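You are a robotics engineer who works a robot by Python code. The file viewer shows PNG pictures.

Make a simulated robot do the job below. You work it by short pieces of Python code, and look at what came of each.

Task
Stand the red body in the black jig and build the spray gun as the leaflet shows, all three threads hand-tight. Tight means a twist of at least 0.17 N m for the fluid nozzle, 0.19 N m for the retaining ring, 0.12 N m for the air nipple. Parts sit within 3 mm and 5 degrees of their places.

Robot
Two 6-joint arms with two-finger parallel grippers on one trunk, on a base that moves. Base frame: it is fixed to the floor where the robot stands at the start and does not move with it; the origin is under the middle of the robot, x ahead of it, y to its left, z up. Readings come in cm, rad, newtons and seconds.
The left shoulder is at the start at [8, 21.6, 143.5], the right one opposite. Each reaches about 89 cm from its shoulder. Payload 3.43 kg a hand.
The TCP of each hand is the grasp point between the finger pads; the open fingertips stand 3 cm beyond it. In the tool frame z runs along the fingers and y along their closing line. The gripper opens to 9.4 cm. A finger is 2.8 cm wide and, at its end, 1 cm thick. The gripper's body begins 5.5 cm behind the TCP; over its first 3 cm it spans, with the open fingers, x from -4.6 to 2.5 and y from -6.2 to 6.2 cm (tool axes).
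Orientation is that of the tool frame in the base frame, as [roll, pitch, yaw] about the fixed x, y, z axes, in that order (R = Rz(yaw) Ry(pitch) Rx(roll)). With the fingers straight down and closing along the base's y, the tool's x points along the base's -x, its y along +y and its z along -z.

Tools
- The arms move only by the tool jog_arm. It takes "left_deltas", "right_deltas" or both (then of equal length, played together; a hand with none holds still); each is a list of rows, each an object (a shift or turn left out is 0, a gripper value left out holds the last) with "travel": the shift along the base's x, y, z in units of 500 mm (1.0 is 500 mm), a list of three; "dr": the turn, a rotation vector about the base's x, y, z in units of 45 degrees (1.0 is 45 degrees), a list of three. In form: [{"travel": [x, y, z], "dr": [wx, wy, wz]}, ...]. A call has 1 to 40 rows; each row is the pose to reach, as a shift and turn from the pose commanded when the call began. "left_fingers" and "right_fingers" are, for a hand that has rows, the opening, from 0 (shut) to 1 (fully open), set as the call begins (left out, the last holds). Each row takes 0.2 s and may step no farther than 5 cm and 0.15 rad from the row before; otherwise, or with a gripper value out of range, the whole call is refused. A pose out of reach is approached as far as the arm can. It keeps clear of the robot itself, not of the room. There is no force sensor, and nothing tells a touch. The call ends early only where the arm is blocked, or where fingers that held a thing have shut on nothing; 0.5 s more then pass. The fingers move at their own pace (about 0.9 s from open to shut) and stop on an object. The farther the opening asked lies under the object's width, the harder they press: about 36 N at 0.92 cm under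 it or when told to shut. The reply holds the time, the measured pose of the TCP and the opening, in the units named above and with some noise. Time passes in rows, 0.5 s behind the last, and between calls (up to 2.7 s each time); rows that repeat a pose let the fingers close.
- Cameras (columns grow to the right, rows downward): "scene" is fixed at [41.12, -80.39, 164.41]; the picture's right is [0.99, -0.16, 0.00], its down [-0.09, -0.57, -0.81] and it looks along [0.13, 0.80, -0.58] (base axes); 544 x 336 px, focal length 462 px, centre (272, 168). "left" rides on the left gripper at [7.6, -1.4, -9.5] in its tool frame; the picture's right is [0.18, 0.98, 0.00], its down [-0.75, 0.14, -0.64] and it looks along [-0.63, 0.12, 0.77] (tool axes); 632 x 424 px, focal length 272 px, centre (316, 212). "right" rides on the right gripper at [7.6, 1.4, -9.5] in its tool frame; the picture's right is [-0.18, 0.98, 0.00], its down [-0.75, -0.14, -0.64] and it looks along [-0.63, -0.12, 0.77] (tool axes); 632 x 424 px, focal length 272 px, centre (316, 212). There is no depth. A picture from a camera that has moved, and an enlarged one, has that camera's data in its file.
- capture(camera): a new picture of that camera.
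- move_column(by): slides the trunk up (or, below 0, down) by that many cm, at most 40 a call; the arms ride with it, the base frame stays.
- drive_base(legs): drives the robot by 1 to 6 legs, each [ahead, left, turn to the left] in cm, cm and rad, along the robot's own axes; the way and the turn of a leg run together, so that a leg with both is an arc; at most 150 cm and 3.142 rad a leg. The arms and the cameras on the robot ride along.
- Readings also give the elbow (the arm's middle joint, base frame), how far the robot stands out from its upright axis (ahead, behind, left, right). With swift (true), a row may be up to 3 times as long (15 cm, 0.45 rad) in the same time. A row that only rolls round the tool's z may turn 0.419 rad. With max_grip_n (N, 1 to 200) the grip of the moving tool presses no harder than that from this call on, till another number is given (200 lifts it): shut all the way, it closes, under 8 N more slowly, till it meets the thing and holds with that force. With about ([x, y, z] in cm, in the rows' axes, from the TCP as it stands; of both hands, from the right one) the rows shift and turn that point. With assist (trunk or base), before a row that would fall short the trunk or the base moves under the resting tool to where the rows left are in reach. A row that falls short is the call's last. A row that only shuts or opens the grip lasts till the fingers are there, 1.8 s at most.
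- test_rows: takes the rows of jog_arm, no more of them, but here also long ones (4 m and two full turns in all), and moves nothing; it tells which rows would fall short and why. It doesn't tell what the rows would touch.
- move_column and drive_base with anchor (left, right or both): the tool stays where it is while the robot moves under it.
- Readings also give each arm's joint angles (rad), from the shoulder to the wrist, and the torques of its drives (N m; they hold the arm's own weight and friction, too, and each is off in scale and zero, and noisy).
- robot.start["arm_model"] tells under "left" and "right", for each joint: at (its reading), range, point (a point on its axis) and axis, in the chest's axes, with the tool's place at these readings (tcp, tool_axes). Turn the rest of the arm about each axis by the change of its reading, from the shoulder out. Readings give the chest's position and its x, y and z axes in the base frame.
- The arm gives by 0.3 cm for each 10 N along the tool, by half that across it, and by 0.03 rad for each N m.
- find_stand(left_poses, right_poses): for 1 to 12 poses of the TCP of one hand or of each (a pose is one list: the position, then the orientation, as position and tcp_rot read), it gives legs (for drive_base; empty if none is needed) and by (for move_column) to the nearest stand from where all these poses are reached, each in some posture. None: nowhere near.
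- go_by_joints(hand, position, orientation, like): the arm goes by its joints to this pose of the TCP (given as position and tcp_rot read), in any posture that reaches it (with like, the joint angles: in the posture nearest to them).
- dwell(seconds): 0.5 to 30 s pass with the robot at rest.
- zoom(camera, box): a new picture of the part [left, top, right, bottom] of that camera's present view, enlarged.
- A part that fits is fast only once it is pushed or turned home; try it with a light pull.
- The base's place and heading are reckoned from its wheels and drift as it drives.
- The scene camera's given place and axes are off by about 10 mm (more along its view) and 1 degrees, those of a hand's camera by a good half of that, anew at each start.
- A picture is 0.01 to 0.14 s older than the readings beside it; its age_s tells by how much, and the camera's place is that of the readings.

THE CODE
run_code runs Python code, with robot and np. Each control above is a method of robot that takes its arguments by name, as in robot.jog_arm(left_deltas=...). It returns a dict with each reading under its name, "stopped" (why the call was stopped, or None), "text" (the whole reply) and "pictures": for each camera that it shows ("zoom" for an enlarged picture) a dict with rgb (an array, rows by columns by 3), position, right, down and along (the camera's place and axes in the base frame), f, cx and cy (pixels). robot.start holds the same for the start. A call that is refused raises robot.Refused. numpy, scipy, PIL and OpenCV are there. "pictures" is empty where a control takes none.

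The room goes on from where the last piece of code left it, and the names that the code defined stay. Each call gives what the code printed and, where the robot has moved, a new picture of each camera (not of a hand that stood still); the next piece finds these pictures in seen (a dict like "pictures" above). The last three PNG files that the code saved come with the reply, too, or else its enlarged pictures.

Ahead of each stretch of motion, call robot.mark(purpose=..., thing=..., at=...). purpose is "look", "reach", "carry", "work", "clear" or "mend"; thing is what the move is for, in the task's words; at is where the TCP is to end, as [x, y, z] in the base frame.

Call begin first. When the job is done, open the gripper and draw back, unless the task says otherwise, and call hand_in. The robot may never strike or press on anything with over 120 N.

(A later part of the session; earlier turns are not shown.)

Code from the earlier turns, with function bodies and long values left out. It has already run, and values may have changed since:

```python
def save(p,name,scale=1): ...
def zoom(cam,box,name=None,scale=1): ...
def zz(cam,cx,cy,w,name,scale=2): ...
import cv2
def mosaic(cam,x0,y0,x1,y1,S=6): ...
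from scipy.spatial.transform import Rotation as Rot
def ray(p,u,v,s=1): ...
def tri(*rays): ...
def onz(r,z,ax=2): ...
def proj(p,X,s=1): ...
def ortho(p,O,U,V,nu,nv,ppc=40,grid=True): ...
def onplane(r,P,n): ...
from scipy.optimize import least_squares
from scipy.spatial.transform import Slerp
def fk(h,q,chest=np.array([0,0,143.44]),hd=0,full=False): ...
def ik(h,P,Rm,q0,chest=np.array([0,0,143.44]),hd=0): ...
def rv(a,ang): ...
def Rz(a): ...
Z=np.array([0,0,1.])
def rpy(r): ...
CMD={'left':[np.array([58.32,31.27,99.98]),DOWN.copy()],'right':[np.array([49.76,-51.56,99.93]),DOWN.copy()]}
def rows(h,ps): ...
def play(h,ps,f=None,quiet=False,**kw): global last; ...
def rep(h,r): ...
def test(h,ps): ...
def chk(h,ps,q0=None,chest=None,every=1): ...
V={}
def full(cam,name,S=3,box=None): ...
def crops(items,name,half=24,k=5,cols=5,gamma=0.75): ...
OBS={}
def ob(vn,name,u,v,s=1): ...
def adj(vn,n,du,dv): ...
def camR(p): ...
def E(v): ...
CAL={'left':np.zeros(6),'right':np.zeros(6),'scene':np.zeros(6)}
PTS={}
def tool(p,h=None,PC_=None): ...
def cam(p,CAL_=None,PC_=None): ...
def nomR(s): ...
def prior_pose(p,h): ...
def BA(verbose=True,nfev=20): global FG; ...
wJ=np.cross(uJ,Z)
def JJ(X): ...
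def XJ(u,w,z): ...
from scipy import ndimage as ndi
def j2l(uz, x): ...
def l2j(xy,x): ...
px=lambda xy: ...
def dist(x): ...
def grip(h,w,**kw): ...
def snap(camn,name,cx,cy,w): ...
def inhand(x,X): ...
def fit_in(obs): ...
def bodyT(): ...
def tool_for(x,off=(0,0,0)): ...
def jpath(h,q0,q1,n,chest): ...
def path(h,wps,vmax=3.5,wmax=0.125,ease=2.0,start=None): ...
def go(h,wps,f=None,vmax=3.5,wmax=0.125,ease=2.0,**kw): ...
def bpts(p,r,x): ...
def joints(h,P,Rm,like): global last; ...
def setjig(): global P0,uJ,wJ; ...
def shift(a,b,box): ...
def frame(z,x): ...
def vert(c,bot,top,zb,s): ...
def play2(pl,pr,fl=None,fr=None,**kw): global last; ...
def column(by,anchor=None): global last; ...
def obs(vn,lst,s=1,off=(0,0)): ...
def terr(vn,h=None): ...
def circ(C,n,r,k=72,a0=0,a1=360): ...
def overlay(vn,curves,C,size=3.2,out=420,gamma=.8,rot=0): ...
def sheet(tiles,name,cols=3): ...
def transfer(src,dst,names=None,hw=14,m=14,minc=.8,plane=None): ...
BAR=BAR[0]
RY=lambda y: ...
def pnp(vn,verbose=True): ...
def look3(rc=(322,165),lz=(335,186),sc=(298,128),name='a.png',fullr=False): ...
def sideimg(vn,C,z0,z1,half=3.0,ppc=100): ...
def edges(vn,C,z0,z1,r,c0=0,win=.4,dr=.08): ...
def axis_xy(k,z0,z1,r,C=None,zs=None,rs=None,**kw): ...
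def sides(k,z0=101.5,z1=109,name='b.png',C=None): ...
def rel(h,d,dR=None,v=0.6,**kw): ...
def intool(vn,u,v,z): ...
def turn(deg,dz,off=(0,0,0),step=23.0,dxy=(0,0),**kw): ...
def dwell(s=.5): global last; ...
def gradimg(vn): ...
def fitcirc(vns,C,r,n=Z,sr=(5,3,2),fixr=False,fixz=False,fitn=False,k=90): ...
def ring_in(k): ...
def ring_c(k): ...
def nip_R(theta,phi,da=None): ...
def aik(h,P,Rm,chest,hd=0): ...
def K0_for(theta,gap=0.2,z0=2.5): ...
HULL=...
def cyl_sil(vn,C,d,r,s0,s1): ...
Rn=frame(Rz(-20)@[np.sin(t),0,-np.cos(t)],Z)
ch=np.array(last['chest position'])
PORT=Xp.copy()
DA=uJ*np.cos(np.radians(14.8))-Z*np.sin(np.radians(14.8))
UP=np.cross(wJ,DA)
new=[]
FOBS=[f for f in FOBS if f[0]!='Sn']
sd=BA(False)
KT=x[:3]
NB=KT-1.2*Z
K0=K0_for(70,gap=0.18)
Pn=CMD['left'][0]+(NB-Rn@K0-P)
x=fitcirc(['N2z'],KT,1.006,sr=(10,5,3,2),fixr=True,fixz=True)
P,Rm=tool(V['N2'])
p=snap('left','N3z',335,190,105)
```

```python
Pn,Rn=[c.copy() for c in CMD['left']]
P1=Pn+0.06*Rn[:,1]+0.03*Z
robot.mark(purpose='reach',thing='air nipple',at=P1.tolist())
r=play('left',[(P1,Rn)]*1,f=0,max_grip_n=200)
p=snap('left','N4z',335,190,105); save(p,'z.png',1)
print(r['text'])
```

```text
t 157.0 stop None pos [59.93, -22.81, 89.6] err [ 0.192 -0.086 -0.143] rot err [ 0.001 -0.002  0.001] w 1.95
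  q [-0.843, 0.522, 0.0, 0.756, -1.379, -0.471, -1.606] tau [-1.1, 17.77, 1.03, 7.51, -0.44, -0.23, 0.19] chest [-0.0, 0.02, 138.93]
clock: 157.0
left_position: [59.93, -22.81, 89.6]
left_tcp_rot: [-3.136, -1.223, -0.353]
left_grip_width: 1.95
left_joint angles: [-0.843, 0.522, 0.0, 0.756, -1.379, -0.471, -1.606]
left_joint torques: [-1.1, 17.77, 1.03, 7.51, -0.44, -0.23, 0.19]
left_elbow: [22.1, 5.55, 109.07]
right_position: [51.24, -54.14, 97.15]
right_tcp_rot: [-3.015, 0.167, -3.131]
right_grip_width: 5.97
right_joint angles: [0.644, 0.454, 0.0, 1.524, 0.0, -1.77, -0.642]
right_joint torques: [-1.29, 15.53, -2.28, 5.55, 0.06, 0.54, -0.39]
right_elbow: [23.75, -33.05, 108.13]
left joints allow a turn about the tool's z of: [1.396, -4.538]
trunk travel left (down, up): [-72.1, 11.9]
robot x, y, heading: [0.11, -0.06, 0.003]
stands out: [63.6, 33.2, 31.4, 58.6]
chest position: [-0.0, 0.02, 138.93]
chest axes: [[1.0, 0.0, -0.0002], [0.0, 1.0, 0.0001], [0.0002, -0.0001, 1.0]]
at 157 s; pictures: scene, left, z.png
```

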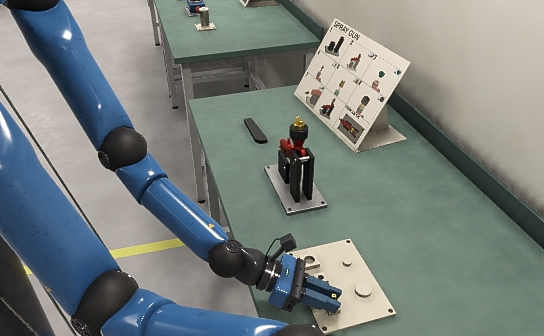

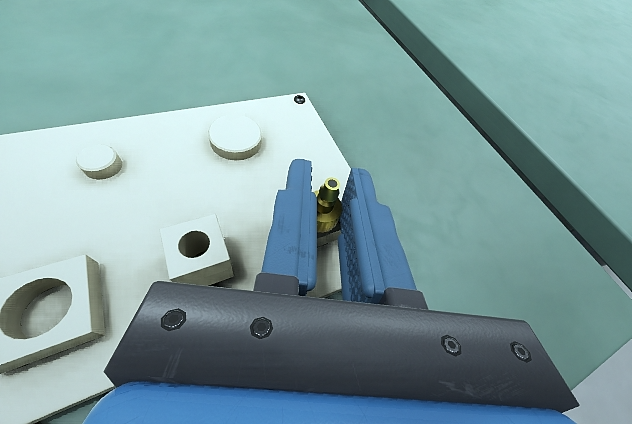

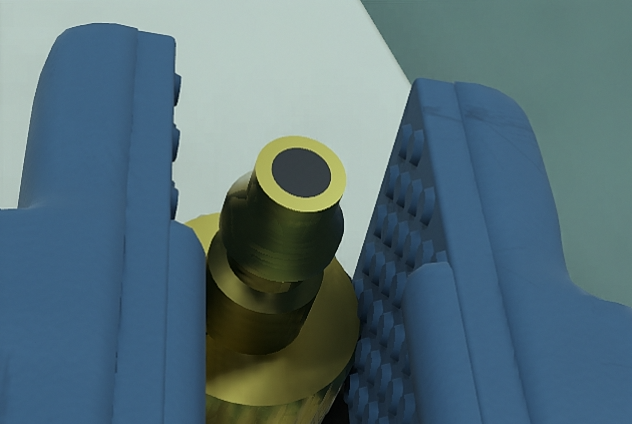

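```python
P,Rm=tool(V['N4z']); print(P,Rm)
x1=fitcirc(['N3z'],KT+2.01*Z,0.35,fixz=True,sr=(10,5,3)); x2=fitcirc(['N3z'],KT,1.006,fixz=True,sr=(10,5,3))
P3,R3=tool(V['N3z']); print('before',R3.T@(x1[:3]-P3),R3.T@(x2[:3]-P3))
tip0=onz(ray(cam('N4z'),301,173),KT[2]+2.01)
y1=fitcirc(['N4z'],tip0,x1[3],fixz=True,sr=(8,5,3)); y2=fitcirc(['N4z'],tip0-2.01*Z,x2[3],fixz=True,fixr=True,sr=(8,5,3))
print('after',Rm.T@(y1[:3]-P),Rm.T@(y2[:3]-P))
sheet([overlay('N3z',[circ(x1[:3],Z,x1[3]),circ(x2[:3],Z,x2[3])],KT+Z*.8,1.8),overlay('N4z',[circ(y1[:3],Z,y1[3]),circ(y2[:3],Z,y2[3])],KT+Z*.8,1.8)],'o.png',2)
print(HULL.shape, HULL.min(0),HULL.max(0)); print(robot.start['arm_model']['left'])
print(nip_R(70,17.5))
```

```text
[ 59.844 -22.757  89.721] [[ 0.32  -0.342  0.884]
 [-0.117 -0.94  -0.321]
 [ 0.94  -0.001 -0.341]]
circle [ 61.444 -23.259  90.412] r 0.364 tilt [ 0. -0.] med res 0.19 [89]
circle [ 61.449 -23.266  88.402] r 1.006 tilt [-0. -0.] med res 0.26 [81]
before [1.293 0.054 1.432] [-0.594  0.06   2.125]
circle [ 61.426 -23.334  90.412] r 0.362 tilt [-0. -0.] med res 0.19 [90]
circle [ 61.442 -23.331  88.402] r 1.006 tilt [-0. -0.] med res 0.55 [51]
after [1.224 0.001 1.347] [-0.661 -0.006  2.046]
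(41, 3) [ -5.445  -5.4   -20.5  ] [11.     5.486  3.   ]
{'at': [0.19042, 0.4845, 0.0, 1.43414, 0.00017, -1.91864, -0.18937], 'range': [[-1.8675, 1.8675], [-1.15192, 2.16421], [0.0, 0.0], [0.03491, 2.56563], [-2.86234, 2.86234], [-2.00713, 2.00713], [-3.00197, 3.00197]], 'point': [[7.96, 21.57, 10.21], [7.96, 21.57, 0.02], [12.94, 22.53, -9.6], [27.76, 25.38, -30.32], [38.38, 27.43, -30.34], [58.31, 31.28, -22.97], [58.32, 31.28, -29.97]], 'axis': [[-0.0003, 0.0, 1.0], [0.1893, -0.9819, 0.0001], [0.0, 0.0, 0.0], [0.1893, -0.9819, 0.0001], [-0.923, -0.178, -0.3411], [0.1893, -0.9819, 0.0002], [-0.0003, 0.0002, 1.0]], 'slides': [False, False, False, False, False, False, False], 'tcp': [58.32, 31.27, -43.47], 'tool_axes': [[-1.0, -0.0012, -0.0003], [-0.0012, 1.0, -0.0002], [0.0003, -0.0002, -1.0]]}
[[-0.215  0.955 -0.203]
 [ 0.803  0.055 -0.593]
 [-0.555 -0.291 -0.779]]
at 157 s; pictures: o.png
```

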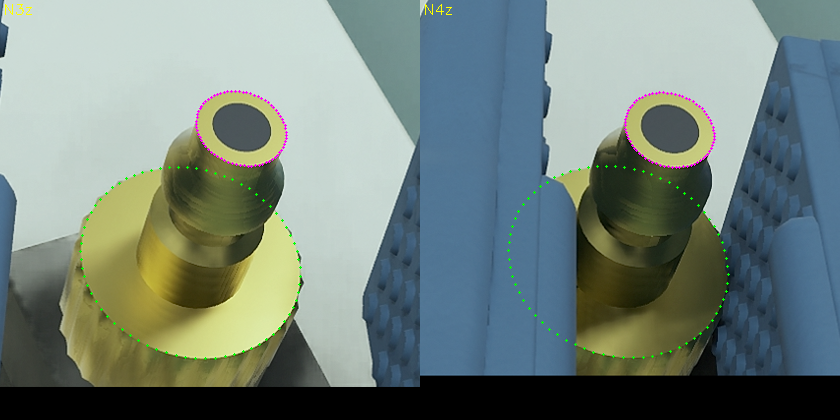

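```python
KH=np.array([-1.79,0,2.46]); AH=np.array([np.sin(np.radians(70)),0,-np.cos(np.radians(70))])
def nip_pose(s,phi,K=None,port=None,theta=70,da=None):
    da=DA if da is None else da
    Rm=nip_R(theta,phi,da); return (PORT if port is None else port)+s*da-Rm@(KH if K is None else K),Rm
def boxd(X,lo,hi): return np.linalg.norm(np.maximum(0,np.maximum(np.array(lo)-X,X-np.array(hi))),axis=1)
from scipy.spatial import ConvexHull
H2=np.vstack([HULL,KH-1.4*AH]+[(HULL[i]+HULL[j])/2 for i in range(len(HULL)) for j in range(i) if np.linalg.norm(HULL[i]-HULL[j])<11])
def clear(Pp,Rm):
    X=Pp+H2@Rm.T; J=np.array([JJ(x) for x in X]); ub=JJ(BAR)[0]
    return (boxd(J,[ub-3,-0.7,85],[ub+3,5.3,111]).min(),boxd(J,[-8.5,-0.2,85],[0,4.8,101]).min(),boxd(J,[0,-.2,85],[6.6,4.8,93.3]).min(),boxd(J,[0,1,90],[10.3,3.6,96]).min(),X[:,2].min()-86.3)
Pp,Rp=nip_pose(3.2,17.5); print(Pp,aik('left',Pp,Rp,ch))
Pc,Rc=CMD['left']
sl=Slerp([0,1],Rot.from_matrix(np.array([Rc,Rp]))); print(np.degrees(Rot.from_matrix(Rp@Rc.T).magnitude()))
wps=[(Pc+2.2*Z,Rc,1.1),(Pc+[-1.5,3,7],sl(.08).as_matrix()),([51.5,0,103],sl(.42).as_matrix()),([50.5,17,104],sl(.68).as_matrix()),([54,30,102],sl(.9).as_matrix()),(Pp+DA*1.5+UP*2,Rp),(Pp,Rp,1.5)]
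ps=path('left',wps); print(len(ps))
for i,(p_,r_) in enumerate(ps): print(i,p_,aik('left',p_,r_,ch),np.round(clear(p_,r_),1))
```

```text
[60.131 33.832 92.095] None
153.22655718210044
29
0 [ 59.738 -22.724  90.023] [-0.842  0.512  0.     0.785 -1.338 -0.475 -1.65 ] [27.5 25.1 32.7 33.2 -0.2]
1 [ 59.738 -22.724  90.791] [-0.842  0.498  0.     0.834 -1.272 -0.484 -1.724] [27.5 25.1 32.7 33.2  0.6]
2 [ 59.536 -22.318  92.255] [-0.842  0.464  0.     0.949 -1.111 -0.527 -1.878] [27.3 24.9 32.6 33.1  2. ]
3 [ 58.943 -21.121  94.447] [-0.841  0.414  0.     1.127 -0.891 -0.638 -2.055] [26.5 24.  32.2 32.5  4.1]
4 [ 58.078 -19.098  96.51 ] [-0.832  0.365  0.     1.306 -0.723 -0.789 -2.153] [24.7 22.5 31.2 31.3  6.1]
5 [ 57.184 -16.639  97.722] [-0.812  0.322  0.     1.447 -0.614 -0.923 -2.183] [22.  20.3 29.5 29.2  7.3]
6 [ 56.281 -13.996  98.56 ] [-0.785  0.284  0.     1.568 -0.529 -1.048 -2.187] [18.9 18.  27.4 27.1  8.2]
7 [ 55.378 -11.352  99.399] [-0.751  0.253  0.     1.676 -0.454 -1.171 -2.178] [15.8 15.9 25.5 25.1  9. ]
8 [ 54.475  -8.709 100.237] [-0.711  0.23   0.     1.774 -0.384 -1.293 -2.16 ] [12.8 14.1 23.6 23.3  9.8]
9 [ 53.572  -6.065 101.076] [-0.664  0.212  0.     1.862 -0.317 -1.413 -2.137] [ 9.9 12.9 21.7 21.4 10.5]
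10 [ 52.669  -3.422 101.915] [-0.609  0.201  0.     1.94  -0.25  -1.532 -2.108] [ 7.7 11.5 19.7 19.5 11.3]
11 [ 51.872  -0.729 102.656] [-0.544  0.195  0.     2.005 -0.179 -1.645 -2.077] [ 6.4 10.2 17.8 17.7 12. ]
12 [ 51.402   2.114 103.101] [-0.465  0.195  0.     2.048 -0.102 -1.745 -2.045] [ 5.3  9.3 15.9 15.8 12.5]
13 [ 51.201   5.082 103.299] [-0.373  0.202  0.     2.069 -0.02  -1.833 -2.015] [ 3.9  7.9 14.2 14.  12.8]
14 [ 51.026   8.061 103.474] [-0.278  0.215  0.     2.077  0.063 -1.918 -1.982] [ 3.1  6.  12.8 12.7 13.1]
15 [ 50.851  11.041 103.649] [-0.18   0.233  0.     2.071  0.145 -1.999 -1.945] [ 3.5  5.4 11.9 11.3 13.5]
16 [ 50.677  14.02  103.824] [-0.082  0.256  0.     2.051  0.226 -2.076 -1.905] [ 3.4  5.2 10.7  9.5 13.6]
17 [ 50.746  16.921 103.839] [ 0.011  0.287  0.     2.007  0.302 -2.139 -1.863] [ 2.8  4.9  9.5  8.2 13.7]
18 [ 51.226  19.692 103.585] [ 0.097  0.327  0.     1.932  0.37  -2.184 -1.821] [ 3.1  4.5  8.6  7.2 13.5]
19 [ 51.95   22.385 103.172] [ 0.173  0.375  0.     1.833  0.427 -2.213 -1.781] [ 3.2  4.8  7.6  6.1 13.2]
20 [ 52.675  25.077 102.757] [ 0.243  0.426  0.     1.72   0.476 -2.235 -1.742] [ 5.   5.6  6.7  5.  13. ]
21 [ 53.416  27.753 102.31 ] [ 0.307  0.483  0.     1.592  0.515 -2.248 -1.707] [ 6.9  7.5  6.5  3.9 12.5]
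22 [ 54.484  30.091 101.189] [ 0.356  0.542  0.     1.435  0.533 -2.227 -1.694] [ 9.   9.4  6.3  2.7 11.2]
23 [55.999 31.969 99.151] [ 0.388  0.611  0.     1.233  0.527 -2.161 -1.712] [10.  10.5  5.7  1.2  9. ]
24 [57.704 33.649 96.72 ] [ 0.412  0.706  0.     0.969  0.511 -2.059 -1.75 ] [11.2 11.6  5.7  1.9  6.5]
25 [59.165 34.885 94.529] [ 0.427  0.838  0.     0.637  0.494 -1.919 -1.806] [12.2 12.6  6.1  2.3  4.2]
26 [59.932 34.861 93.026] None [12.  12.5  5.9  2.2  2.6]
27 [60.09  34.129 92.332] None [11.3 11.7  5.1  1.4  1.9]
28 [60.131 33.832 92.095] None [11.  11.4  4.8  1.1  1.7]
at 157 s; pictures: none, as the robot has not moved
```

```python
LIM=np.array(robot.start['arm_model']['left']['range'])
def okq(q,m=0.03): return q is not None and all(LIM[i,0]+m<=q[i]<=LIM[i,1]-m for i in (0,1,3,4,5,6))
for zc in [138.93,136,133,130,127]:
    c=np.array([0,0,zc]); print('chest',zc)
    for s in [3.2,1.5,0.3]:
        good=[ph for ph in np.arange(-90,40,2.5) if okq(aik('left',*nip_pose(s,ph),c))]
        print('  s',s,(good[0],good[-1],len(good)) if good else None, aik('left',*nip_pose(s,good[0]),c), aik('left',*nip_pose(s,good[-1]),c))
for ph in np.arange(17.5,-80,-7.5): print(ph,aik('left',*nip_pose(.4,ph),ch),np.round(clear(*nip_pose(.4,ph)),1))
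```

```text
chest 138.93
  s 3.2 (np.float64(-90.0), np.float64(15.0), 39) [ 0.48   0.04   0.     1.188  2.071 -0.795  2.793] [ 0.414  0.884  0.     0.466  0.507 -1.778 -1.838]
  s 1.5 (np.float64(-90.0), np.float64(15.0), 40) [ 0.433  0.019  0.     1.228  2.092 -0.748  2.785] [ 0.388  0.835  0.     0.578  0.524 -1.82  -1.783]
  s 0.3 (np.float64(-90.0), np.float64(17.5), 41) [ 0.399  0.006  0.     1.254  2.108 -0.714  2.777] [ 0.365  0.881  0.     0.489  0.519 -1.811 -1.772]
chest 136
  s 3.2 (np.float64(-90.0), np.float64(17.5), 41) [ 0.48   0.004  0.     1.33   1.973 -0.749  2.929] [ 0.409  0.886  0.     0.55   0.51  -1.89  -1.778]
  s 1.5 (np.float64(-90.0), np.float64(20.0), 42) [ 0.433 -0.016  0.     1.366  1.987 -0.701  2.925] [ 0.379  0.918  0.     0.491  0.511 -1.892 -1.752]
  s 0.3 (np.float64(-90.0), np.float64(20.0), 42) [ 0.399 -0.028  0.     1.389  1.998 -0.666  2.92 ] [ 0.36   0.888  0.     0.561  0.525 -1.918 -1.714]
chest 133
  s 3.2 (np.float64(-82.5), np.float64(22.5), 37) [ 0.497 -0.027  0.     1.547  1.581 -0.729 -2.896] [ 0.399  0.982  0.     0.435  0.494 -1.949 -1.755]
  s 1.5 (np.float64(-82.5), np.float64(5.0), 36) [ 0.451 -0.044  0.     1.579  1.565 -0.684 -2.873] [ 0.406  0.649  0.     1.13   0.612 -1.976 -1.644]
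  s 0.3 (np.float64(-85.0), np.float64(25.0), 37) [ 0.412 -0.056  0.     1.573  1.657 -0.636 -2.97 ] [ 0.352  0.985  0.     0.441  0.513 -1.975 -1.693]
chest 130
  s 3.2 (np.float64(-87.5), np.float64(-5.0), 34) [ 0.486 -0.041  0.     1.601  1.658 -0.699 -2.957] [ 0.454  0.567  0.     1.356  0.658 -1.955 -1.646]
  s 1.5 (np.float64(-87.5), np.float64(-5.0), 34) [ 0.44  -0.057  0.     1.632  1.644 -0.651 -2.94 ] [ 0.424  0.556  0.     1.389  0.662 -1.956 -1.608]
  s 0.3 (np.float64(-87.5), np.float64(-5.0), 34) [ 0.406 -0.067  0.     1.652  1.633 -0.617 -2.927] [ 0.403  0.549  0.     1.41   0.664 -1.956 -1.582]
chest 127
  s 3.2 (np.float64(-90.0), np.float64(-10.0), 33) [ 0.48  -0.049  0.     1.676  1.64  -0.679 -2.917] [ 0.463  0.541  0.     1.491  0.692 -1.964 -1.608]
  s 1.5 (np.float64(-90.0), np.float64(-10.0), 33) [ 0.433 -0.064  0.     1.705  1.622 -0.632 -2.898] [ 0.433  0.532  0.     1.521  0.693 -1.963 -1.571]
  s 0.3 (np.float64(-90.0), np.float64(-10.0), 33) [ 0.399 -0.073  0.     1.724  1.608 -0.598 -2.883] [ 0.411  0.527  0.     1.541  0.692 -1.962 -1.545]
17.5 [ 0.366  0.884  0.     0.483  0.518 -1.809 -1.775] [8.3 8.7 2.1 0.  2.4]
10.0 [ 0.379  0.713  0.     0.83   0.561 -1.846 -1.732] [8.3 8.7 2.1 0.  2.8]
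2.5 [ 0.392  0.603  0.     1.037  0.592 -1.812 -1.728] [8.3 8.7 2.1 0.  3.1]
-5.0 [ 0.405  0.51   0.     1.193  0.619 -1.75  -1.743] [8.3 8.7 2.1 0.  3. ]
-12.5 [ 0.417  0.425  0.     1.317  0.646 -1.668 -1.771] [8.3 8.7 2.1 0.  2.6]
-20.0 [ 0.428  0.346  0.     1.415  0.675 -1.57  -1.811] [8.3 8.7 2.1 0.  2.3]
-27.5 [ 0.438  0.272  0.     1.49   0.71  -1.458 -1.865] [8.3 8.7 2.1 0.  2. ]
-35.0 [ 0.446  0.202  0.     1.542  0.755 -1.334 -1.934] [8.3 8.7 2.1 0.  1.8]
-42.5 [ 0.452  0.139  0.     1.573  0.815 -1.202 -2.023] [8.3 8.7 2.1 0.  1.6]
-50.0 [ 0.455  0.084  0.     1.581  0.899 -1.066 -2.136] [8.3 8.7 2.1 0.  1.5]
-57.5 [ 0.454  0.039  0.     1.568  1.017 -0.933 -2.285] [8.3 8.7 2.1 0.  0.9]
-65.0 [ 0.449  0.006  0.     1.533  1.183 -0.812 -2.482] [8.3 8.7 2.1 0.  0.1]
-72.5 [ 0.44  -0.013  0.     1.475  1.411 -0.72  -2.74 ] [ 8.3  8.7  2.1  0.  -0.8]
at 157 s; pictures: none, as the robot has not moved
```

```python
Pp,Rp=nip_pose(3.0,12); 
Rmid=nip_R(70,-22)
sl=Slerp([0,1],Rot.from_matrix(np.array([Rc,Rmid]))); print(np.degrees(Rot.from_matrix(Rmid@Rc.T).magnitude()))
wps=[(Pc+2.2*Z,Rc,1.1),(Pc+[-1.5,2,6],sl(.06).as_matrix()),([51.5,-1,99],sl(.5).as_matrix()),([50,17,99],sl(.8).as_matrix()),([52.5,30,97],Rmid),(Pp+DA*1.3+UP*.7+[-1.5,0,0],nip_R(70,5)),(Pp,Rp,1.5)]
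ps=path('left',wps); print(len(ps))
for i,(p_,r_) in enumerate(ps): print(i,p_,aik('left',p_,r_,ch),np.round(clear(p_,r_),1))
test('left',ps)
print(np.round(HULL,1).tolist())
```

```text
131.75842447228507
28
0 [ 59.738 -22.724  90.036] [-0.842  0.512  0.     0.786 -1.336 -0.475 -1.651] [27.5 25.1 32.7 33.2 -0.2]
1 [ 59.738 -22.724  90.843] [-0.842  0.497  0.     0.837 -1.268 -0.485 -1.729] [27.5 25.1 32.7 33.2  0.6]
2 [ 59.431 -22.314  92.43 ] [-0.842  0.457  0.     0.961 -1.112 -0.524 -1.876] [27.3 24.8 32.6 33.   2.2]
3 [ 58.628 -21.061  94.519] [-0.841  0.395  0.     1.142 -0.92  -0.608 -2.017] [26.3 23.9 32.1 32.3  4.3]
4 [ 57.665 -18.988  95.946] [-0.83   0.331  0.     1.306 -0.778 -0.701 -2.07 ] [24.  22.2 30.8 30.8  5.7]
5 [ 56.823 -16.58   96.427] [-0.809  0.274  0.     1.428 -0.679 -0.774 -2.064] [21.  19.5 28.7 28.6  6.2]
6 [ 55.99  -14.143  96.83 ] [-0.783  0.222  0.     1.538 -0.592 -0.844 -2.044] [18.  17.  26.5 26.2  6.6]
7 [ 55.157 -11.706  97.232] [-0.752  0.173  0.     1.64  -0.511 -0.911 -2.016] [15.  14.3 24.3 23.7  6.9]
8 [54.325 -9.269 97.635] [-0.715  0.128  0.     1.735 -0.433 -0.976 -1.984] [12.3 12.1 22.  21.1  7.1]
9 [53.492 -6.832 98.037] [-0.672  0.086  0.     1.823 -0.354 -1.039 -1.948] [10.1 10.5 19.9 18.8  7.3]
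10 [52.66  -4.395 98.439] [-0.623  0.048  0.     1.904 -0.275 -1.1   -1.911] [ 8.7  9.9 17.9 16.8  7.6]
11 [51.887 -1.87  98.799] [-0.562  0.012  0.     1.978 -0.191 -1.158 -1.877] [ 8.1 10.1 16.4 15.2  7.9]
12 [51.363  1.021 98.98 ] [-0.48  -0.021  0.     2.039 -0.093 -1.209 -1.856] [ 7.   9.8 15.  14.   8.1]
13 [51.063  4.241 99.   ] [-0.376 -0.047  0.     2.084  0.017 -1.258 -1.849] [ 6.7  8.1 13.8 13.4  8.1]
14 [50.791  7.503 99.   ] [-0.261 -0.063  0.     2.116  0.13  -1.313 -1.845] [ 6.8  5.9 11.8 12.4  8.2]
15 [50.52  10.764 99.   ] [-0.14  -0.069  0.     2.134  0.24  -1.377 -1.841] [ 4.9  5.2  9.9 10.   8.3]
16 [50.253 14.027 98.997] [-0.016 -0.064  0.     2.136  0.346 -1.449 -1.832] [4.5 5.  8.1 7.6 8.2]
17 [50.266 17.331 98.836] [ 0.108 -0.042  0.     2.113  0.444 -1.521 -1.82 ] [4.  4.5 6.6 6.1 8. ]
18 [50.711 20.699 98.431] [ 0.224 -0.001  0.     2.056  0.53  -1.585 -1.805] [4.  4.7 5.4 5.  7.6]
19 [51.365 24.097 97.908] [ 0.328  0.054  0.     1.974  0.604 -1.642 -1.784] [4.8 5.5 4.1 3.8 7.1]
20 [52.041 27.444 97.368] [ 0.417  0.116  0.     1.876  0.663 -1.693 -1.757] [7.4 8.  4.3 2.7 6.7]
21 [53.04  30.04  96.587] [ 0.468  0.199  0.     1.749  0.686 -1.751 -1.734] [8.9 9.5 4.6 1.9 6.1]
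22 [54.445 31.693 95.502] [ 0.477  0.304  0.     1.584  0.669 -1.811 -1.729] [ 9.9 10.4  4.6  1.3  5.3]
23 [55.984 33.033 94.317] [ 0.472  0.421  0.     1.38   0.635 -1.856 -1.743] [10.8 11.2  4.7  2.3  4.4]
24 [57.493 34.202 93.202] [ 0.465  0.55   0.     1.139  0.594 -1.872 -1.77 ] [11.7 12.2  5.6  2.   3.5]
25 [58.832 34.403 92.491] [ 0.446  0.673  0.     0.897  0.557 -1.857 -1.791] [11.7 12.2  5.6  1.9  2.5]
26 [59.697 33.883 92.248] [ 0.425  0.758  0.     0.725  0.536 -1.831 -1.8  ] [11.1 11.5  4.9  1.2  2.1]
27 [60.    33.629 92.186] [ 0.416  0.794  0.     0.654  0.529 -1.816 -1.806] [10.8 11.2  4.6  0.9  2. ]
every row is in reach
[[-2.6, -5.4, -5.5], [-2.6, -5.4, -11.5], [-2.6, 5.4, -5.5], [-2.6, 5.4, -11.5], [2.6, -5.4, -5.5], [2.6, -5.4, -11.5], [2.6, 5.4, -5.5], [2.6, 5.4, -11.5], [-4.7, -1.7, -6.0], [-4.7, -1.7, -10.0], [-4.7, 1.7, -6.0], [-4.7, 1.7, -10.0], [6.5, -4.3, -8.0], [6.5, -4.3, -12.5], [6.5, 1.0, -8.0], [6.5, 1.0, -12.5], [11.0, -4.3, -8.0], [11.0, -4.3, -12.5], [11.0, 1.0, -8.0], [11.0, 1.0, -12.5], [-1.5, -3.2, 3.0], [-1.5, -3.2, -5.0], [-1.5, 3.2, 3.0], [-1.5, 3.2, -5.0], [1.5, -3.2, 3.0], [1.5, -3.2, -5.0], [1.5, 3.2, 3.0], [1.5, 3.2, -5.0], [5.5, 0.0, -20.5], [4.8, 2.6, -20.5], [3.0, 4.6, -20.5], [0.4, 5.5, -20.5], [-2.3, 5.0, -20.5], [-4.4, 3.3, -20.5], [-5.4, 0.8, -20.5], [-5.2, -1.9, -20.5], [-3.6, -4.2, -20.5], [-1.2, -5.4, -20.5], [1.6, -5.3, -20.5], [3.9, -3.9, -20.5], [5.3, -1.5, -20.5]]
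at 157 s; pictures: scene
```

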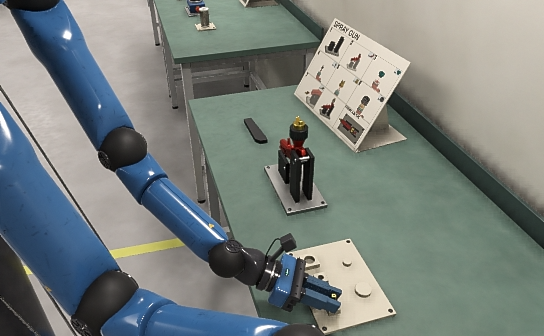

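```python
Rmid=nip_R(70,-22)
Pa,Ra=nip_pose(5.2,-10); Pa=Pa+[-4.0,0,2.2]; print(Pa)
wps=[(Pc+2.3*Z,Rc,1.1),(Pc+[-1.5,2,6],sl(.06).as_matrix()),([51.5,-1,99],sl(.5).as_matrix()),([50,17,99],sl(.8).as_matrix()),([52,30,97],Rmid),(Pa,Ra)]
ps=path('left',wps); print(len(ps), np.min([clear(*p_) for p_ in ps[3:]],0), all(okq(aik('left',*p_,ch)) for p_ in ps))
robot.mark(purpose='carry',thing='air nipple',at=nip_pose(.45,12)[0].tolist())
r=play('left',ps)
p=full('left','L20f',S=3); save(p,'l.png',.66)
uv=proj(cam('Sn0'),Pa+Ra@KH)[0]/2; p=snap('scene','S70',uv[0]+10,uv[1]+5,90); save(p,'s.png',2)
```

```text
[55.065 35.649 93.835]
25 [4.121 4.638 4.454 2.654 3.727] True
t 162.5 stop None pos [54.91, 35.85, 93.84] err [-0.155  0.201  0.005] rot err [-0.001  0.003 -0.001] w 1.95
  q [0.543, 0.396, 0.0, 1.4, 0.649, -1.829, -1.824] tau [-1.35, 16.5, 0.55, 7.79, 0.64, -0.43, 0.2] chest [-0.01, 0.04, 138.93]
at 162 s; pictures: scene, left, l.png, s.png
```

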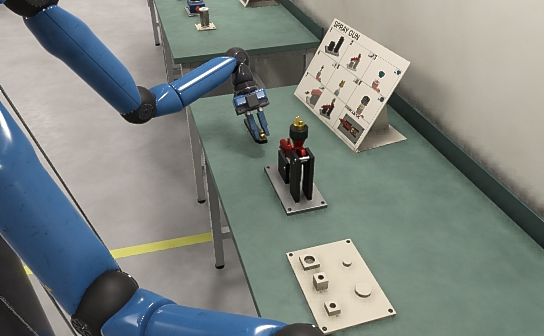

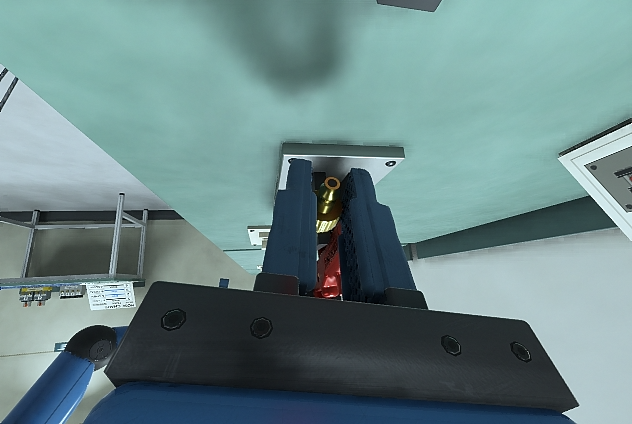

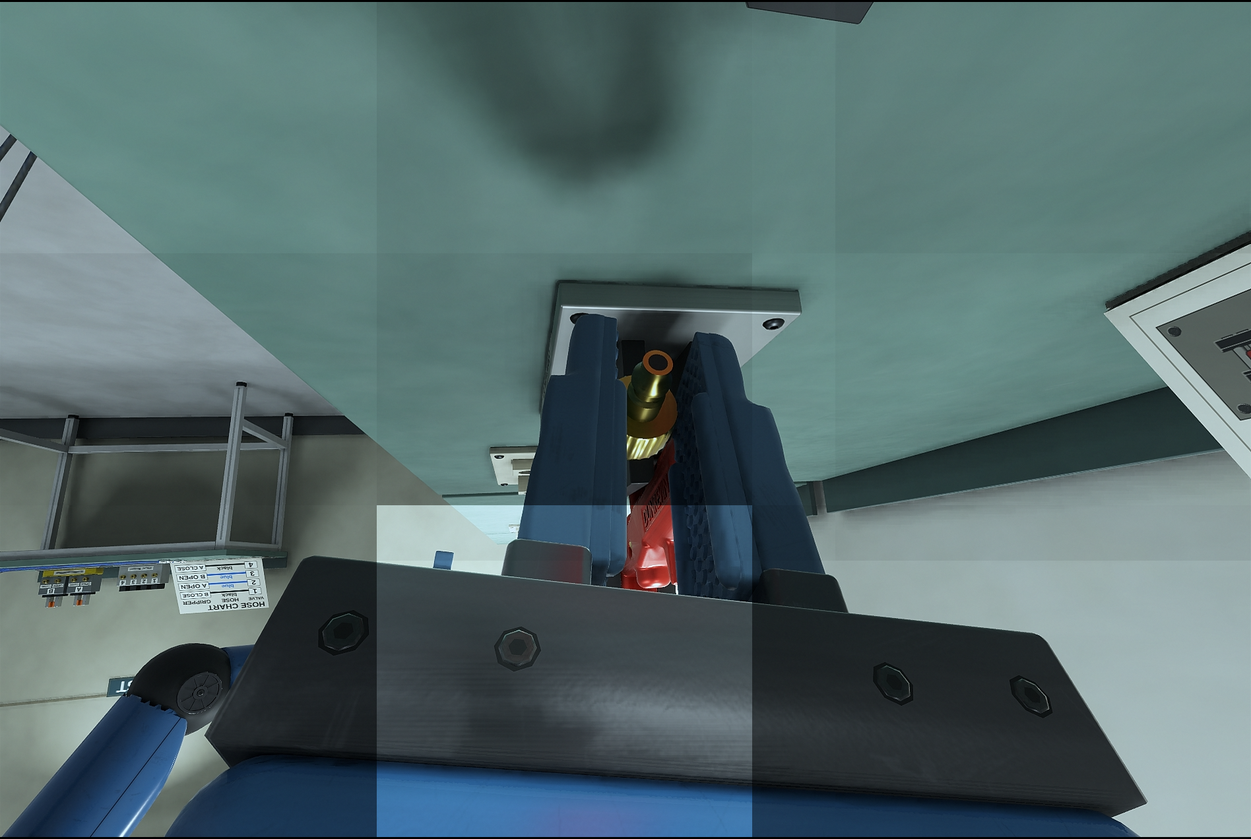

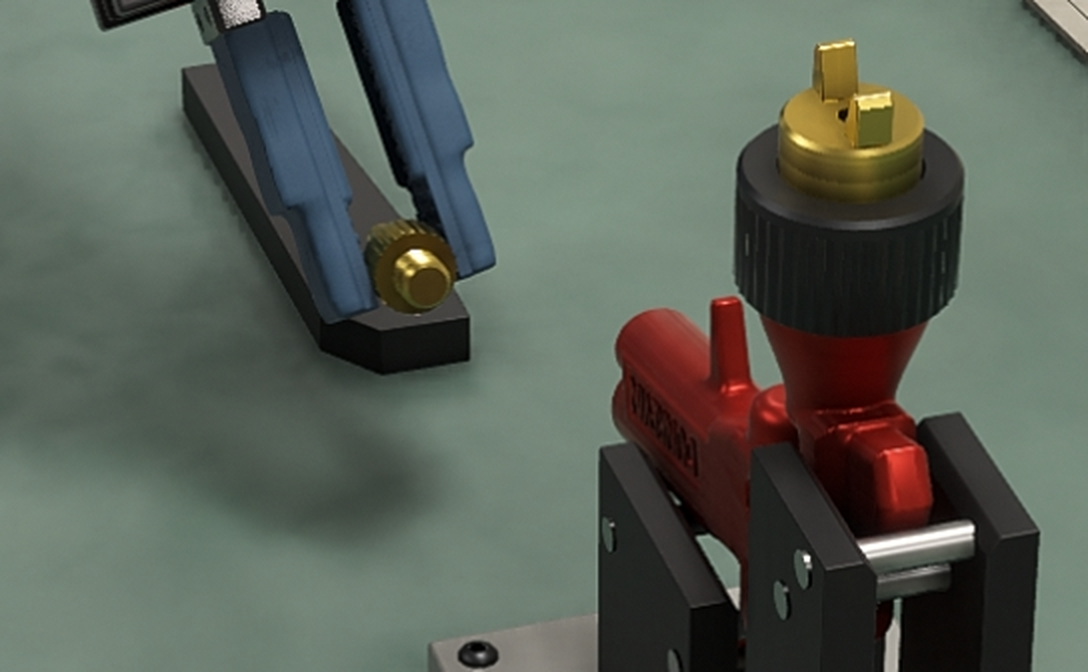

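```python
print({k:np.round(v,2).tolist() for k,v in PTS.items() if np.linalg.norm(np.array(v)[:2]-[61,19])<15})
p=snap('left','N5z',335,190,105); P,Rm=tool(V['N5z']); A=Rm@AH; Kw=P+Rm@KH
p=snap('scene','S71',263,135,90)
sheet([overlay('N5z',[circ(Kw+3.21*A,A,.363),circ(Kw+1.2*A,A,1.006)],Kw+2*A,1.8),overlay('S70',[circ(Kw,A,1.03),circ(Kw-1.0*A,A,.45),circ(Kw,A,.6)],Kw,2.5),overlay('L20f',[circ(PORT,DA,.65),np.array([PTS[k] for k in PTS if np.linalg.norm(np.array(PTS[k])[:2]-[61,19])<15])],PORT-3*Z,7.5)],'o.png')
```

```text
{'lb+': [58.55, 24.43, 86.27], 'lb-': [59.47, 17.94, 86.27], 'lt+': [58.56, 24.43, 93.22], 'lt-': [59.48, 17.96, 93.22], 'pinC': [59.26, 18.64, 91.12], 'pinD': [58.59, 23.41, 91.51], 's++': [64.96, 27.67, 86.48], 's+-': [67.57, 8.86, 86.49], 's-+': [56.05, 26.43, 86.5], 's--': [58.68, 7.62, 86.49], 'tb+': [59.99, 14.35, 86.26], 'tb-': [60.6, 9.86, 86.27], 'l2': [59.66, 24.57, 86.26], 'l3': [61.99, 24.89, 86.26], 'l4': [63.04, 25.06, 86.28], 'baf21': [62.22, 15.7, 106.2]}
at 162 s; pictures: o.png
```

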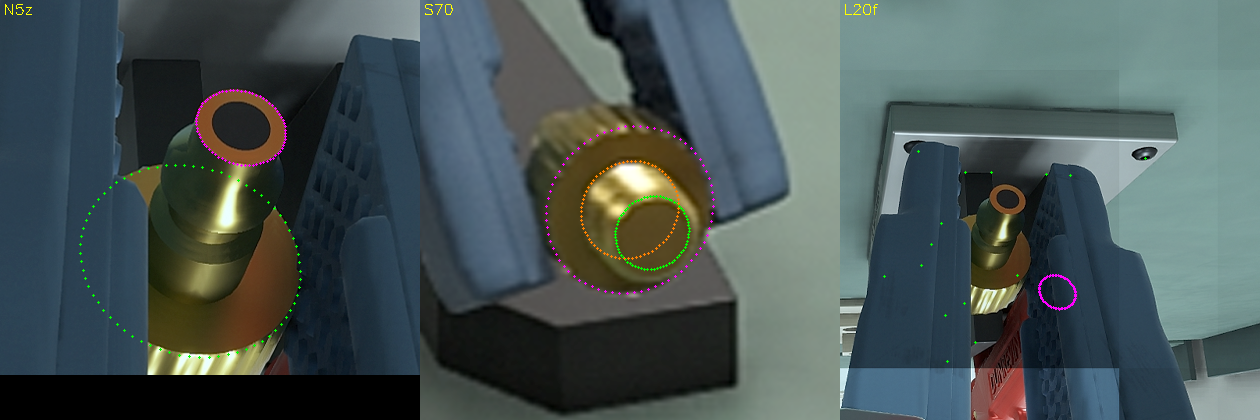

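```python
P,Rm=tool(V['L20f']); A=Rm@AH; Kw=P+Rm@KH
sheet([overlay('L20f',[circ(Kw-s*A,A,.65),circ(Kw-s*A,A,1.09),circ(Kw-1.1*A,A,.42)],Kw-A,3.5) for s in (1.7,2.3,3.0)],'o.png')
```

```text
at 162 s; pictures: o.png
```

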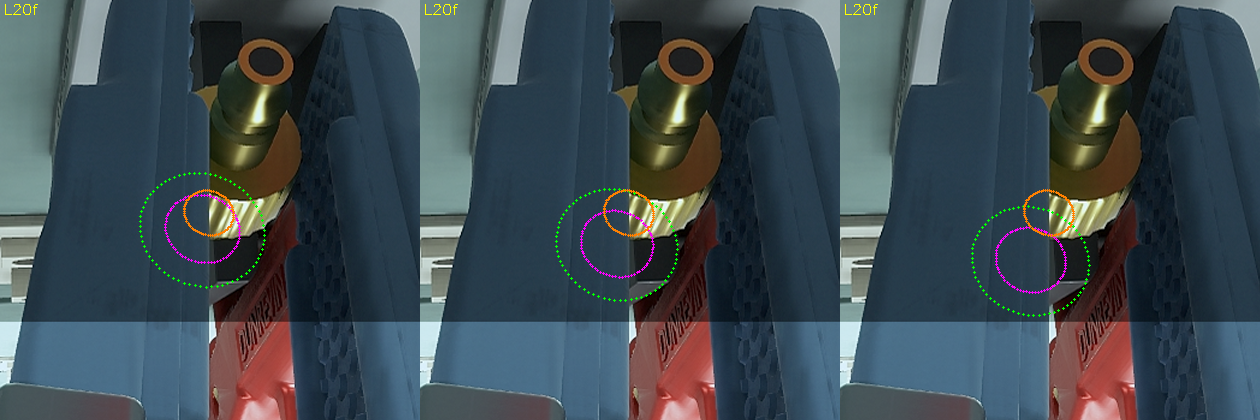

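```python
Pp,Rp=nip_pose(1.9,12)
ps=path('left',[(Pp+DA*1.6+[-.4,0,.2],nip_R(70,9)),(Pp,Rp,1.0)],vmax=2.5)
for i,(p_,r_) in enumerate(ps): print(i,p_,aik('left',p_,r_,ch),JJ(p_+r_@(KH-1.1*AH)))
r=play('left',ps)
def look(n,size=3.5):
    full('left',f'L{n}f',S=3); snap('left',f'N{n}z',335,190,105); snap('left',f'M{n}z',330,250,130); snap('scene',f'S{n}n',288,140,90)
    P,Rm=tool(V[f'L{n}f']); A=Rm@AH; Kw=P+Rm@KH; d=Kw-PORT; print('knurl face from port: s %.2f w %.2f up %.2f'%(d@DA,d@wJ,d@UP))
    pts=np.array([PTS[k] for k in PTS if np.linalg.norm(np.array(PTS[k])[:2]-[61,19])<15])
    sheet([overlay(f'M{n}z',[circ(PORT,DA,.65),circ(PORT,DA,1.09)],PORT+UP*.8,2.8),overlay(f'S{n}n',[circ(Kw,A,1.03),circ(PORT,DA,1.09)],Kw+UP,size),overlay(f'L{n}f',[circ(PORT,DA,.65),pts],PORT-3*Z,7.5)],'o.png')
look(21)
```

```text
0 [55.437 35.521 93.704] [ 0.527  0.415  0.     1.367  0.641 -1.83  -1.812] [14.035 -1.325 93.004]
1 [56.448 35.172 93.347] [ 0.502  0.478  0.     1.26   0.618 -1.849 -1.797] [13.547 -0.498 92.634]
2 [57.935 34.656 92.823] [ 0.467  0.582  0.     1.07   0.584 -1.86  -1.787] [12.83   0.716 92.107]
3 [59.136 34.049 92.462] [ 0.438  0.682  0.     0.879  0.556 -1.85  -1.787] [12.067  1.669 91.758]
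4 [59.831 33.329 92.371] [ 0.416  0.747  0.     0.752  0.542 -1.835 -1.786] [11.261  2.167 91.681]
5 [60.064 32.779 92.439] [ 0.404  0.766  0.     0.716  0.54  -1.832 -1.779] [10.686  2.29  91.755]
6 [60.146 32.575 92.467] [ 0.399  0.773  0.     0.703  0.539 -1.831 -1.776] [10.474  2.331 91.786]
t 164.2 stop None pos [60.08, 32.61, 92.56] err [-0.066  0.035  0.093] rot err [ 0.001 -0.002 -0.001] w 1.93
  q [0.4, 0.768, 0.0, 0.716, 0.539, -1.836, -1.773] tau [-1.16, 20.33, 0.59, 7.06, 0.54, -0.82, 0.24] chest [0.01, 0.04, 138.93]
knurl face from port: s 1.94 w 0.05 up 0.07
at 164 s; pictures: scene, left, o.png
```

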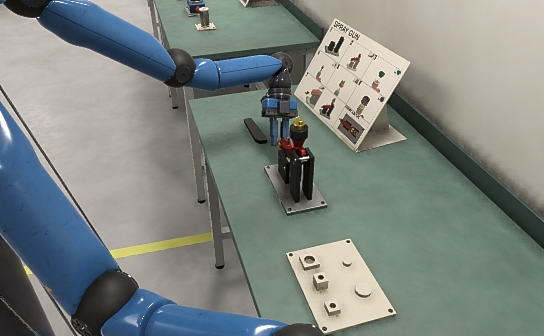

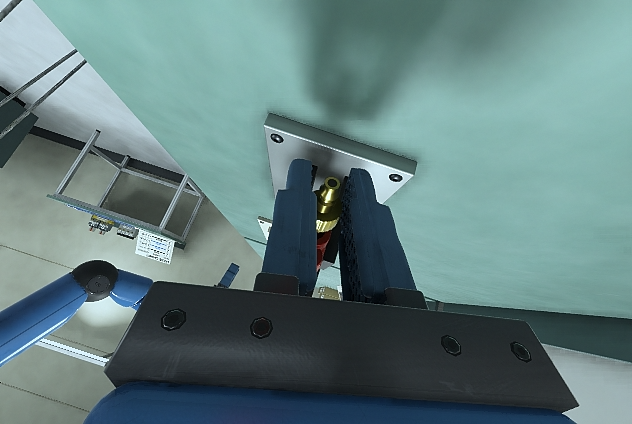

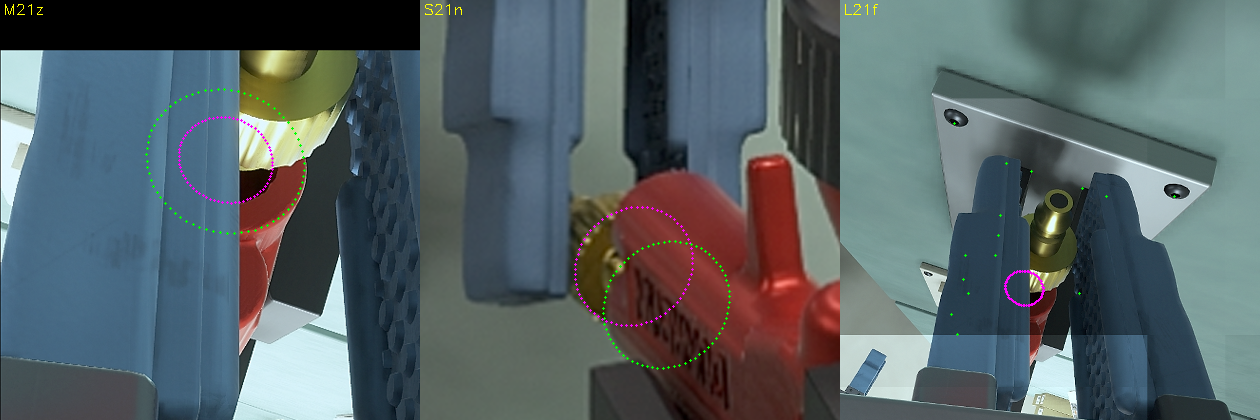

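```python
def fitport(vn,show=True):
    c=cam(vn); P,Rm=tool(V[vn]); A=Rm@AH; Kw=P+Rm@KH
    # visible part: right of left finger edge and outside knurl
    x=np.zeros(2)
    kn=proj(c,np.vstack([circ(Kw,A,1.13),circ(Kw+1.2*A,A,1.13)])); hull=cv2.convexHull(kn.astype(np.float32))
    u_edge=(317.5-316)/272*c['f']+c['cx']
    for s_ in (7,4,3):
        uv=proj(c,circ(PORT+x[0]*wJ+x[1]*UP,DA,.65,180)); t=np.roll(uv,-1,0)-np.roll(uv,1,0); nn=np.c_[t[:,1],-t[:,0]]; nn/=np.linalg.norm(nn,axis=1)[:,None]
        ts=np.arange(-s_,s_+.01,.2); q=uv[:,None]+ts[None,:,None]*nn[:,None]-.5; gx,gy=gradimg(vn)
        g=np.abs(ndi.map_coordinates(gx[...,0],[q[...,1],q[...,0]],order=1)*nn[:,:1]+ndi.map_coordinates(gy[...,0],[q[...,1],q[...,0]],order=1)*nn[:,1:])
        j=g.argmax(1); ok=(j>0)&(j<len(ts)-1)&(uv[:,0]>u_edge+4)&np.array([cv2.pointPolygonTest(hull,(float(a),float(b)),True)<0 for a,b in uv]); D=uv+ts[j][:,None]*nn
        s=least_squares(lambda x:((proj(c,circ(PORT+x[0]*wJ+x[1]*UP,DA,.65,180))-D)*nn).sum(1)[ok],x,loss='soft_l1',f_scale=.5); x=s.x
    d=Kw-(PORT+x[0]*wJ+x[1]*UP); print(vn,'n',ok.sum(),'port shift',x,'res',np.median(abs(s.fun)),'-> nipple off axis w %.3f up %.3f s %.2f'%(d@wJ,d@UP,d@DA)); return x
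snap('left','P21z',325,235,105)
x=fitport('M21z'); x=fitport('P21z')
sheet([overlay('P21z',[],PORT,1.6,out=600),overlay('P21z',[circ(PORT+x[0]*wJ+x[1]*UP,DA,.65)],PORT,1.6,out=600)],'o.png',2)
crops([('L21f',*proj(cam('L21f'),PTS[k])[0],k) for k in ('s++','s-+')],'c.png',cols=2,k=8)
```

```text
M21z n 23 port shift [ 0.051 -0.02 ] res 0.36622083743680967 -> nipple off axis w 0.000 up 0.087 s 1.94
P21z n 23 port shift [ 0.045 -0.021] res 0.33039599153319277 -> nipple off axis w 0.006 up 0.087 s 1.94
at 164 s; pictures: o.png, c.png
```

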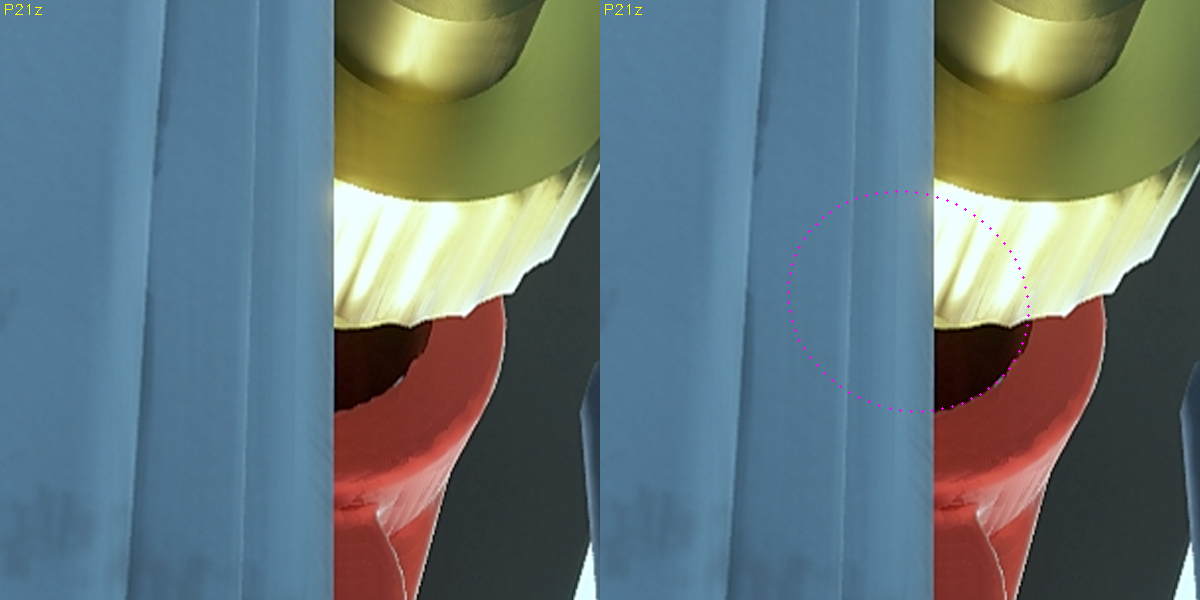

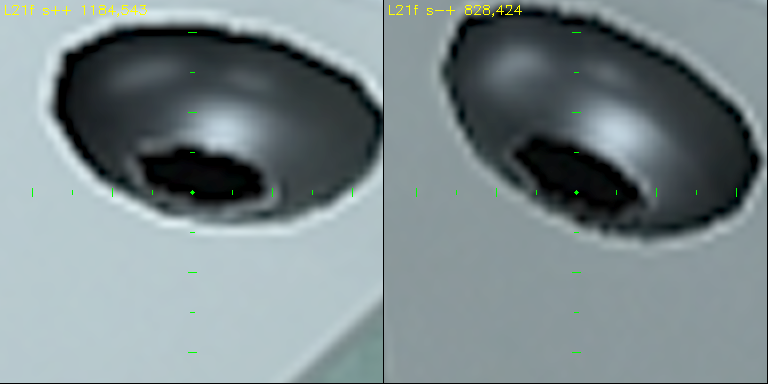

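```python
PT=PORT-0.07*UP
Pp,Rp=nip_pose(0.75,12,port=PT)
r=go('left',[(nip_pose(1.5,12,port=PT)[0],Rp),(Pp,Rp)],vmax=.3,ease=1)
look(22)
def inhand(vn,ref='N21z'):
    P,Rm=tool(V[vn]); A=Rm@AH; Kw=P+Rm@KH; c=cam(vn); out=[]
    for s,rr in ((3.21,.363),):
        uv0=proj(c,Kw+s*A)[0]; out.append(shift(ref,vn,(int(uv0[0]-40),int(uv0[1]-33),int(uv0[0]+40),int(uv0[1]+33))))
    return out
print(inhand('N22z'))
```

```text
t 165.3 stop None pos [60.21, 31.6, 92.72] err [-0.091  0.144  0.027] rot err [-0.002 -0.004  0.002] w 1.93
  q [0.382, 0.749, 0.0, 0.756, 0.55, -1.845, -1.747] tau [-1.26, 20.42, 0.55, 6.25, 0.58, -0.74, 0.23] chest [0.01, 0.04, 138.93]
knurl face from port: s 0.82 w 0.02 up -0.04
[array([ 0.014, -0.014,  0.971])]
at 165 s; pictures: scene, left, o.png
```

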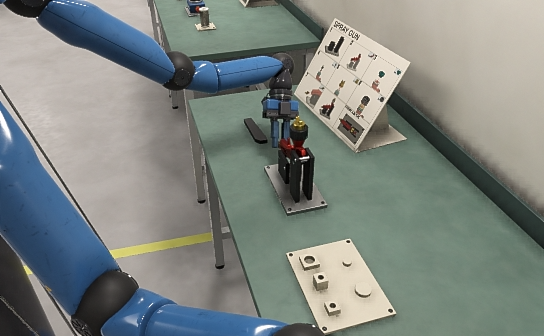

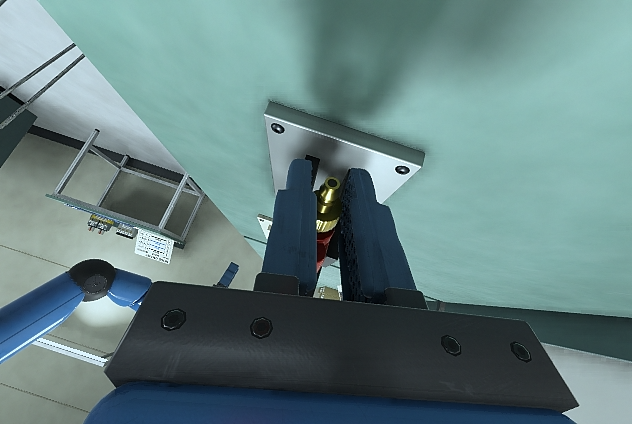

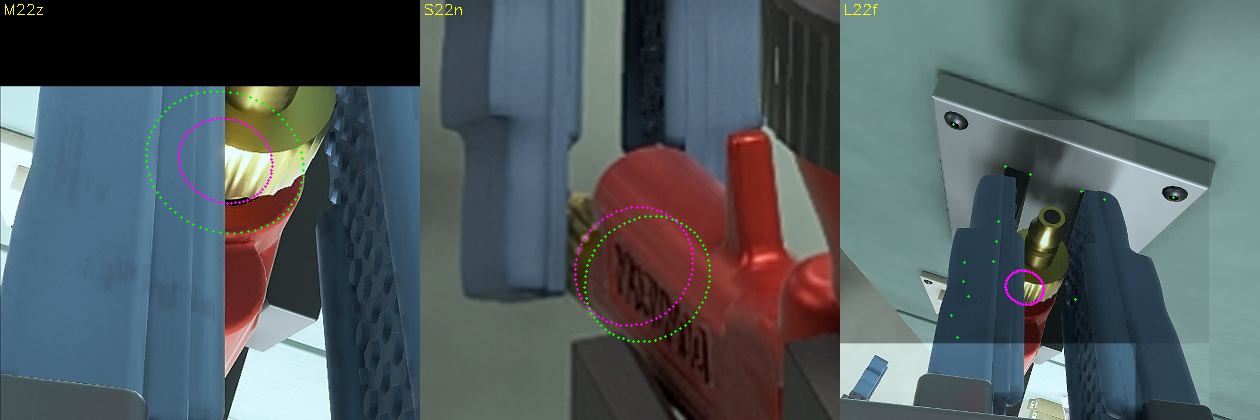

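```python
def bodyshift(vn,ref='S21n'):
    c=cam(ref); out=[]
    for X in (BAR+[0,0,1.5],XJ(6,3.4,94.2)):
        u,v=proj(c,X)[0].astype(int); out.append(shift(ref,vn,(u-35,v-30,u+35,v+30)))
    return out
print('body',bodyshift('S22n'))
PT=PORT-0.05*UP
Pp,Rp=nip_pose(0.30,12,port=PT)
robot.mark(purpose='work',thing='air nipple',at=Pp.tolist())
r=go('left',[(Pp,Rp)],vmax=.2,ease=0)
look(23); print(inhand('N23z'),'body',bodyshift('S23n'))
save(V['S23n'],'s.png',2)
```

```text
body [array([-0.728,  0.131,  0.995]), array([-0.223,  0.177,  0.993])]
t 166.1 stop None pos [60.32, 31.18, 92.82] err [-0.04   0.149 -0.007] rot err [ 0.    -0.003 -0.   ] w 1.96
  q [0.377, 0.745, 0.0, 0.766, 0.552, -1.848, -1.74] tau [-3.09, 19.68, 0.76, 6.39, 0.88, -0.76, 0.18] chest [-0.01, 0.03, 138.93]
knurl face from port: s 0.40 w 0.05 up -0.02
[array([-0.014,  3.023,  0.948])] body [array([-2.429,  0.717,  0.989]), array([-0.833,  0.142,  0.987])]
at 166 s; pictures: scene, left, o.png, s.png
```

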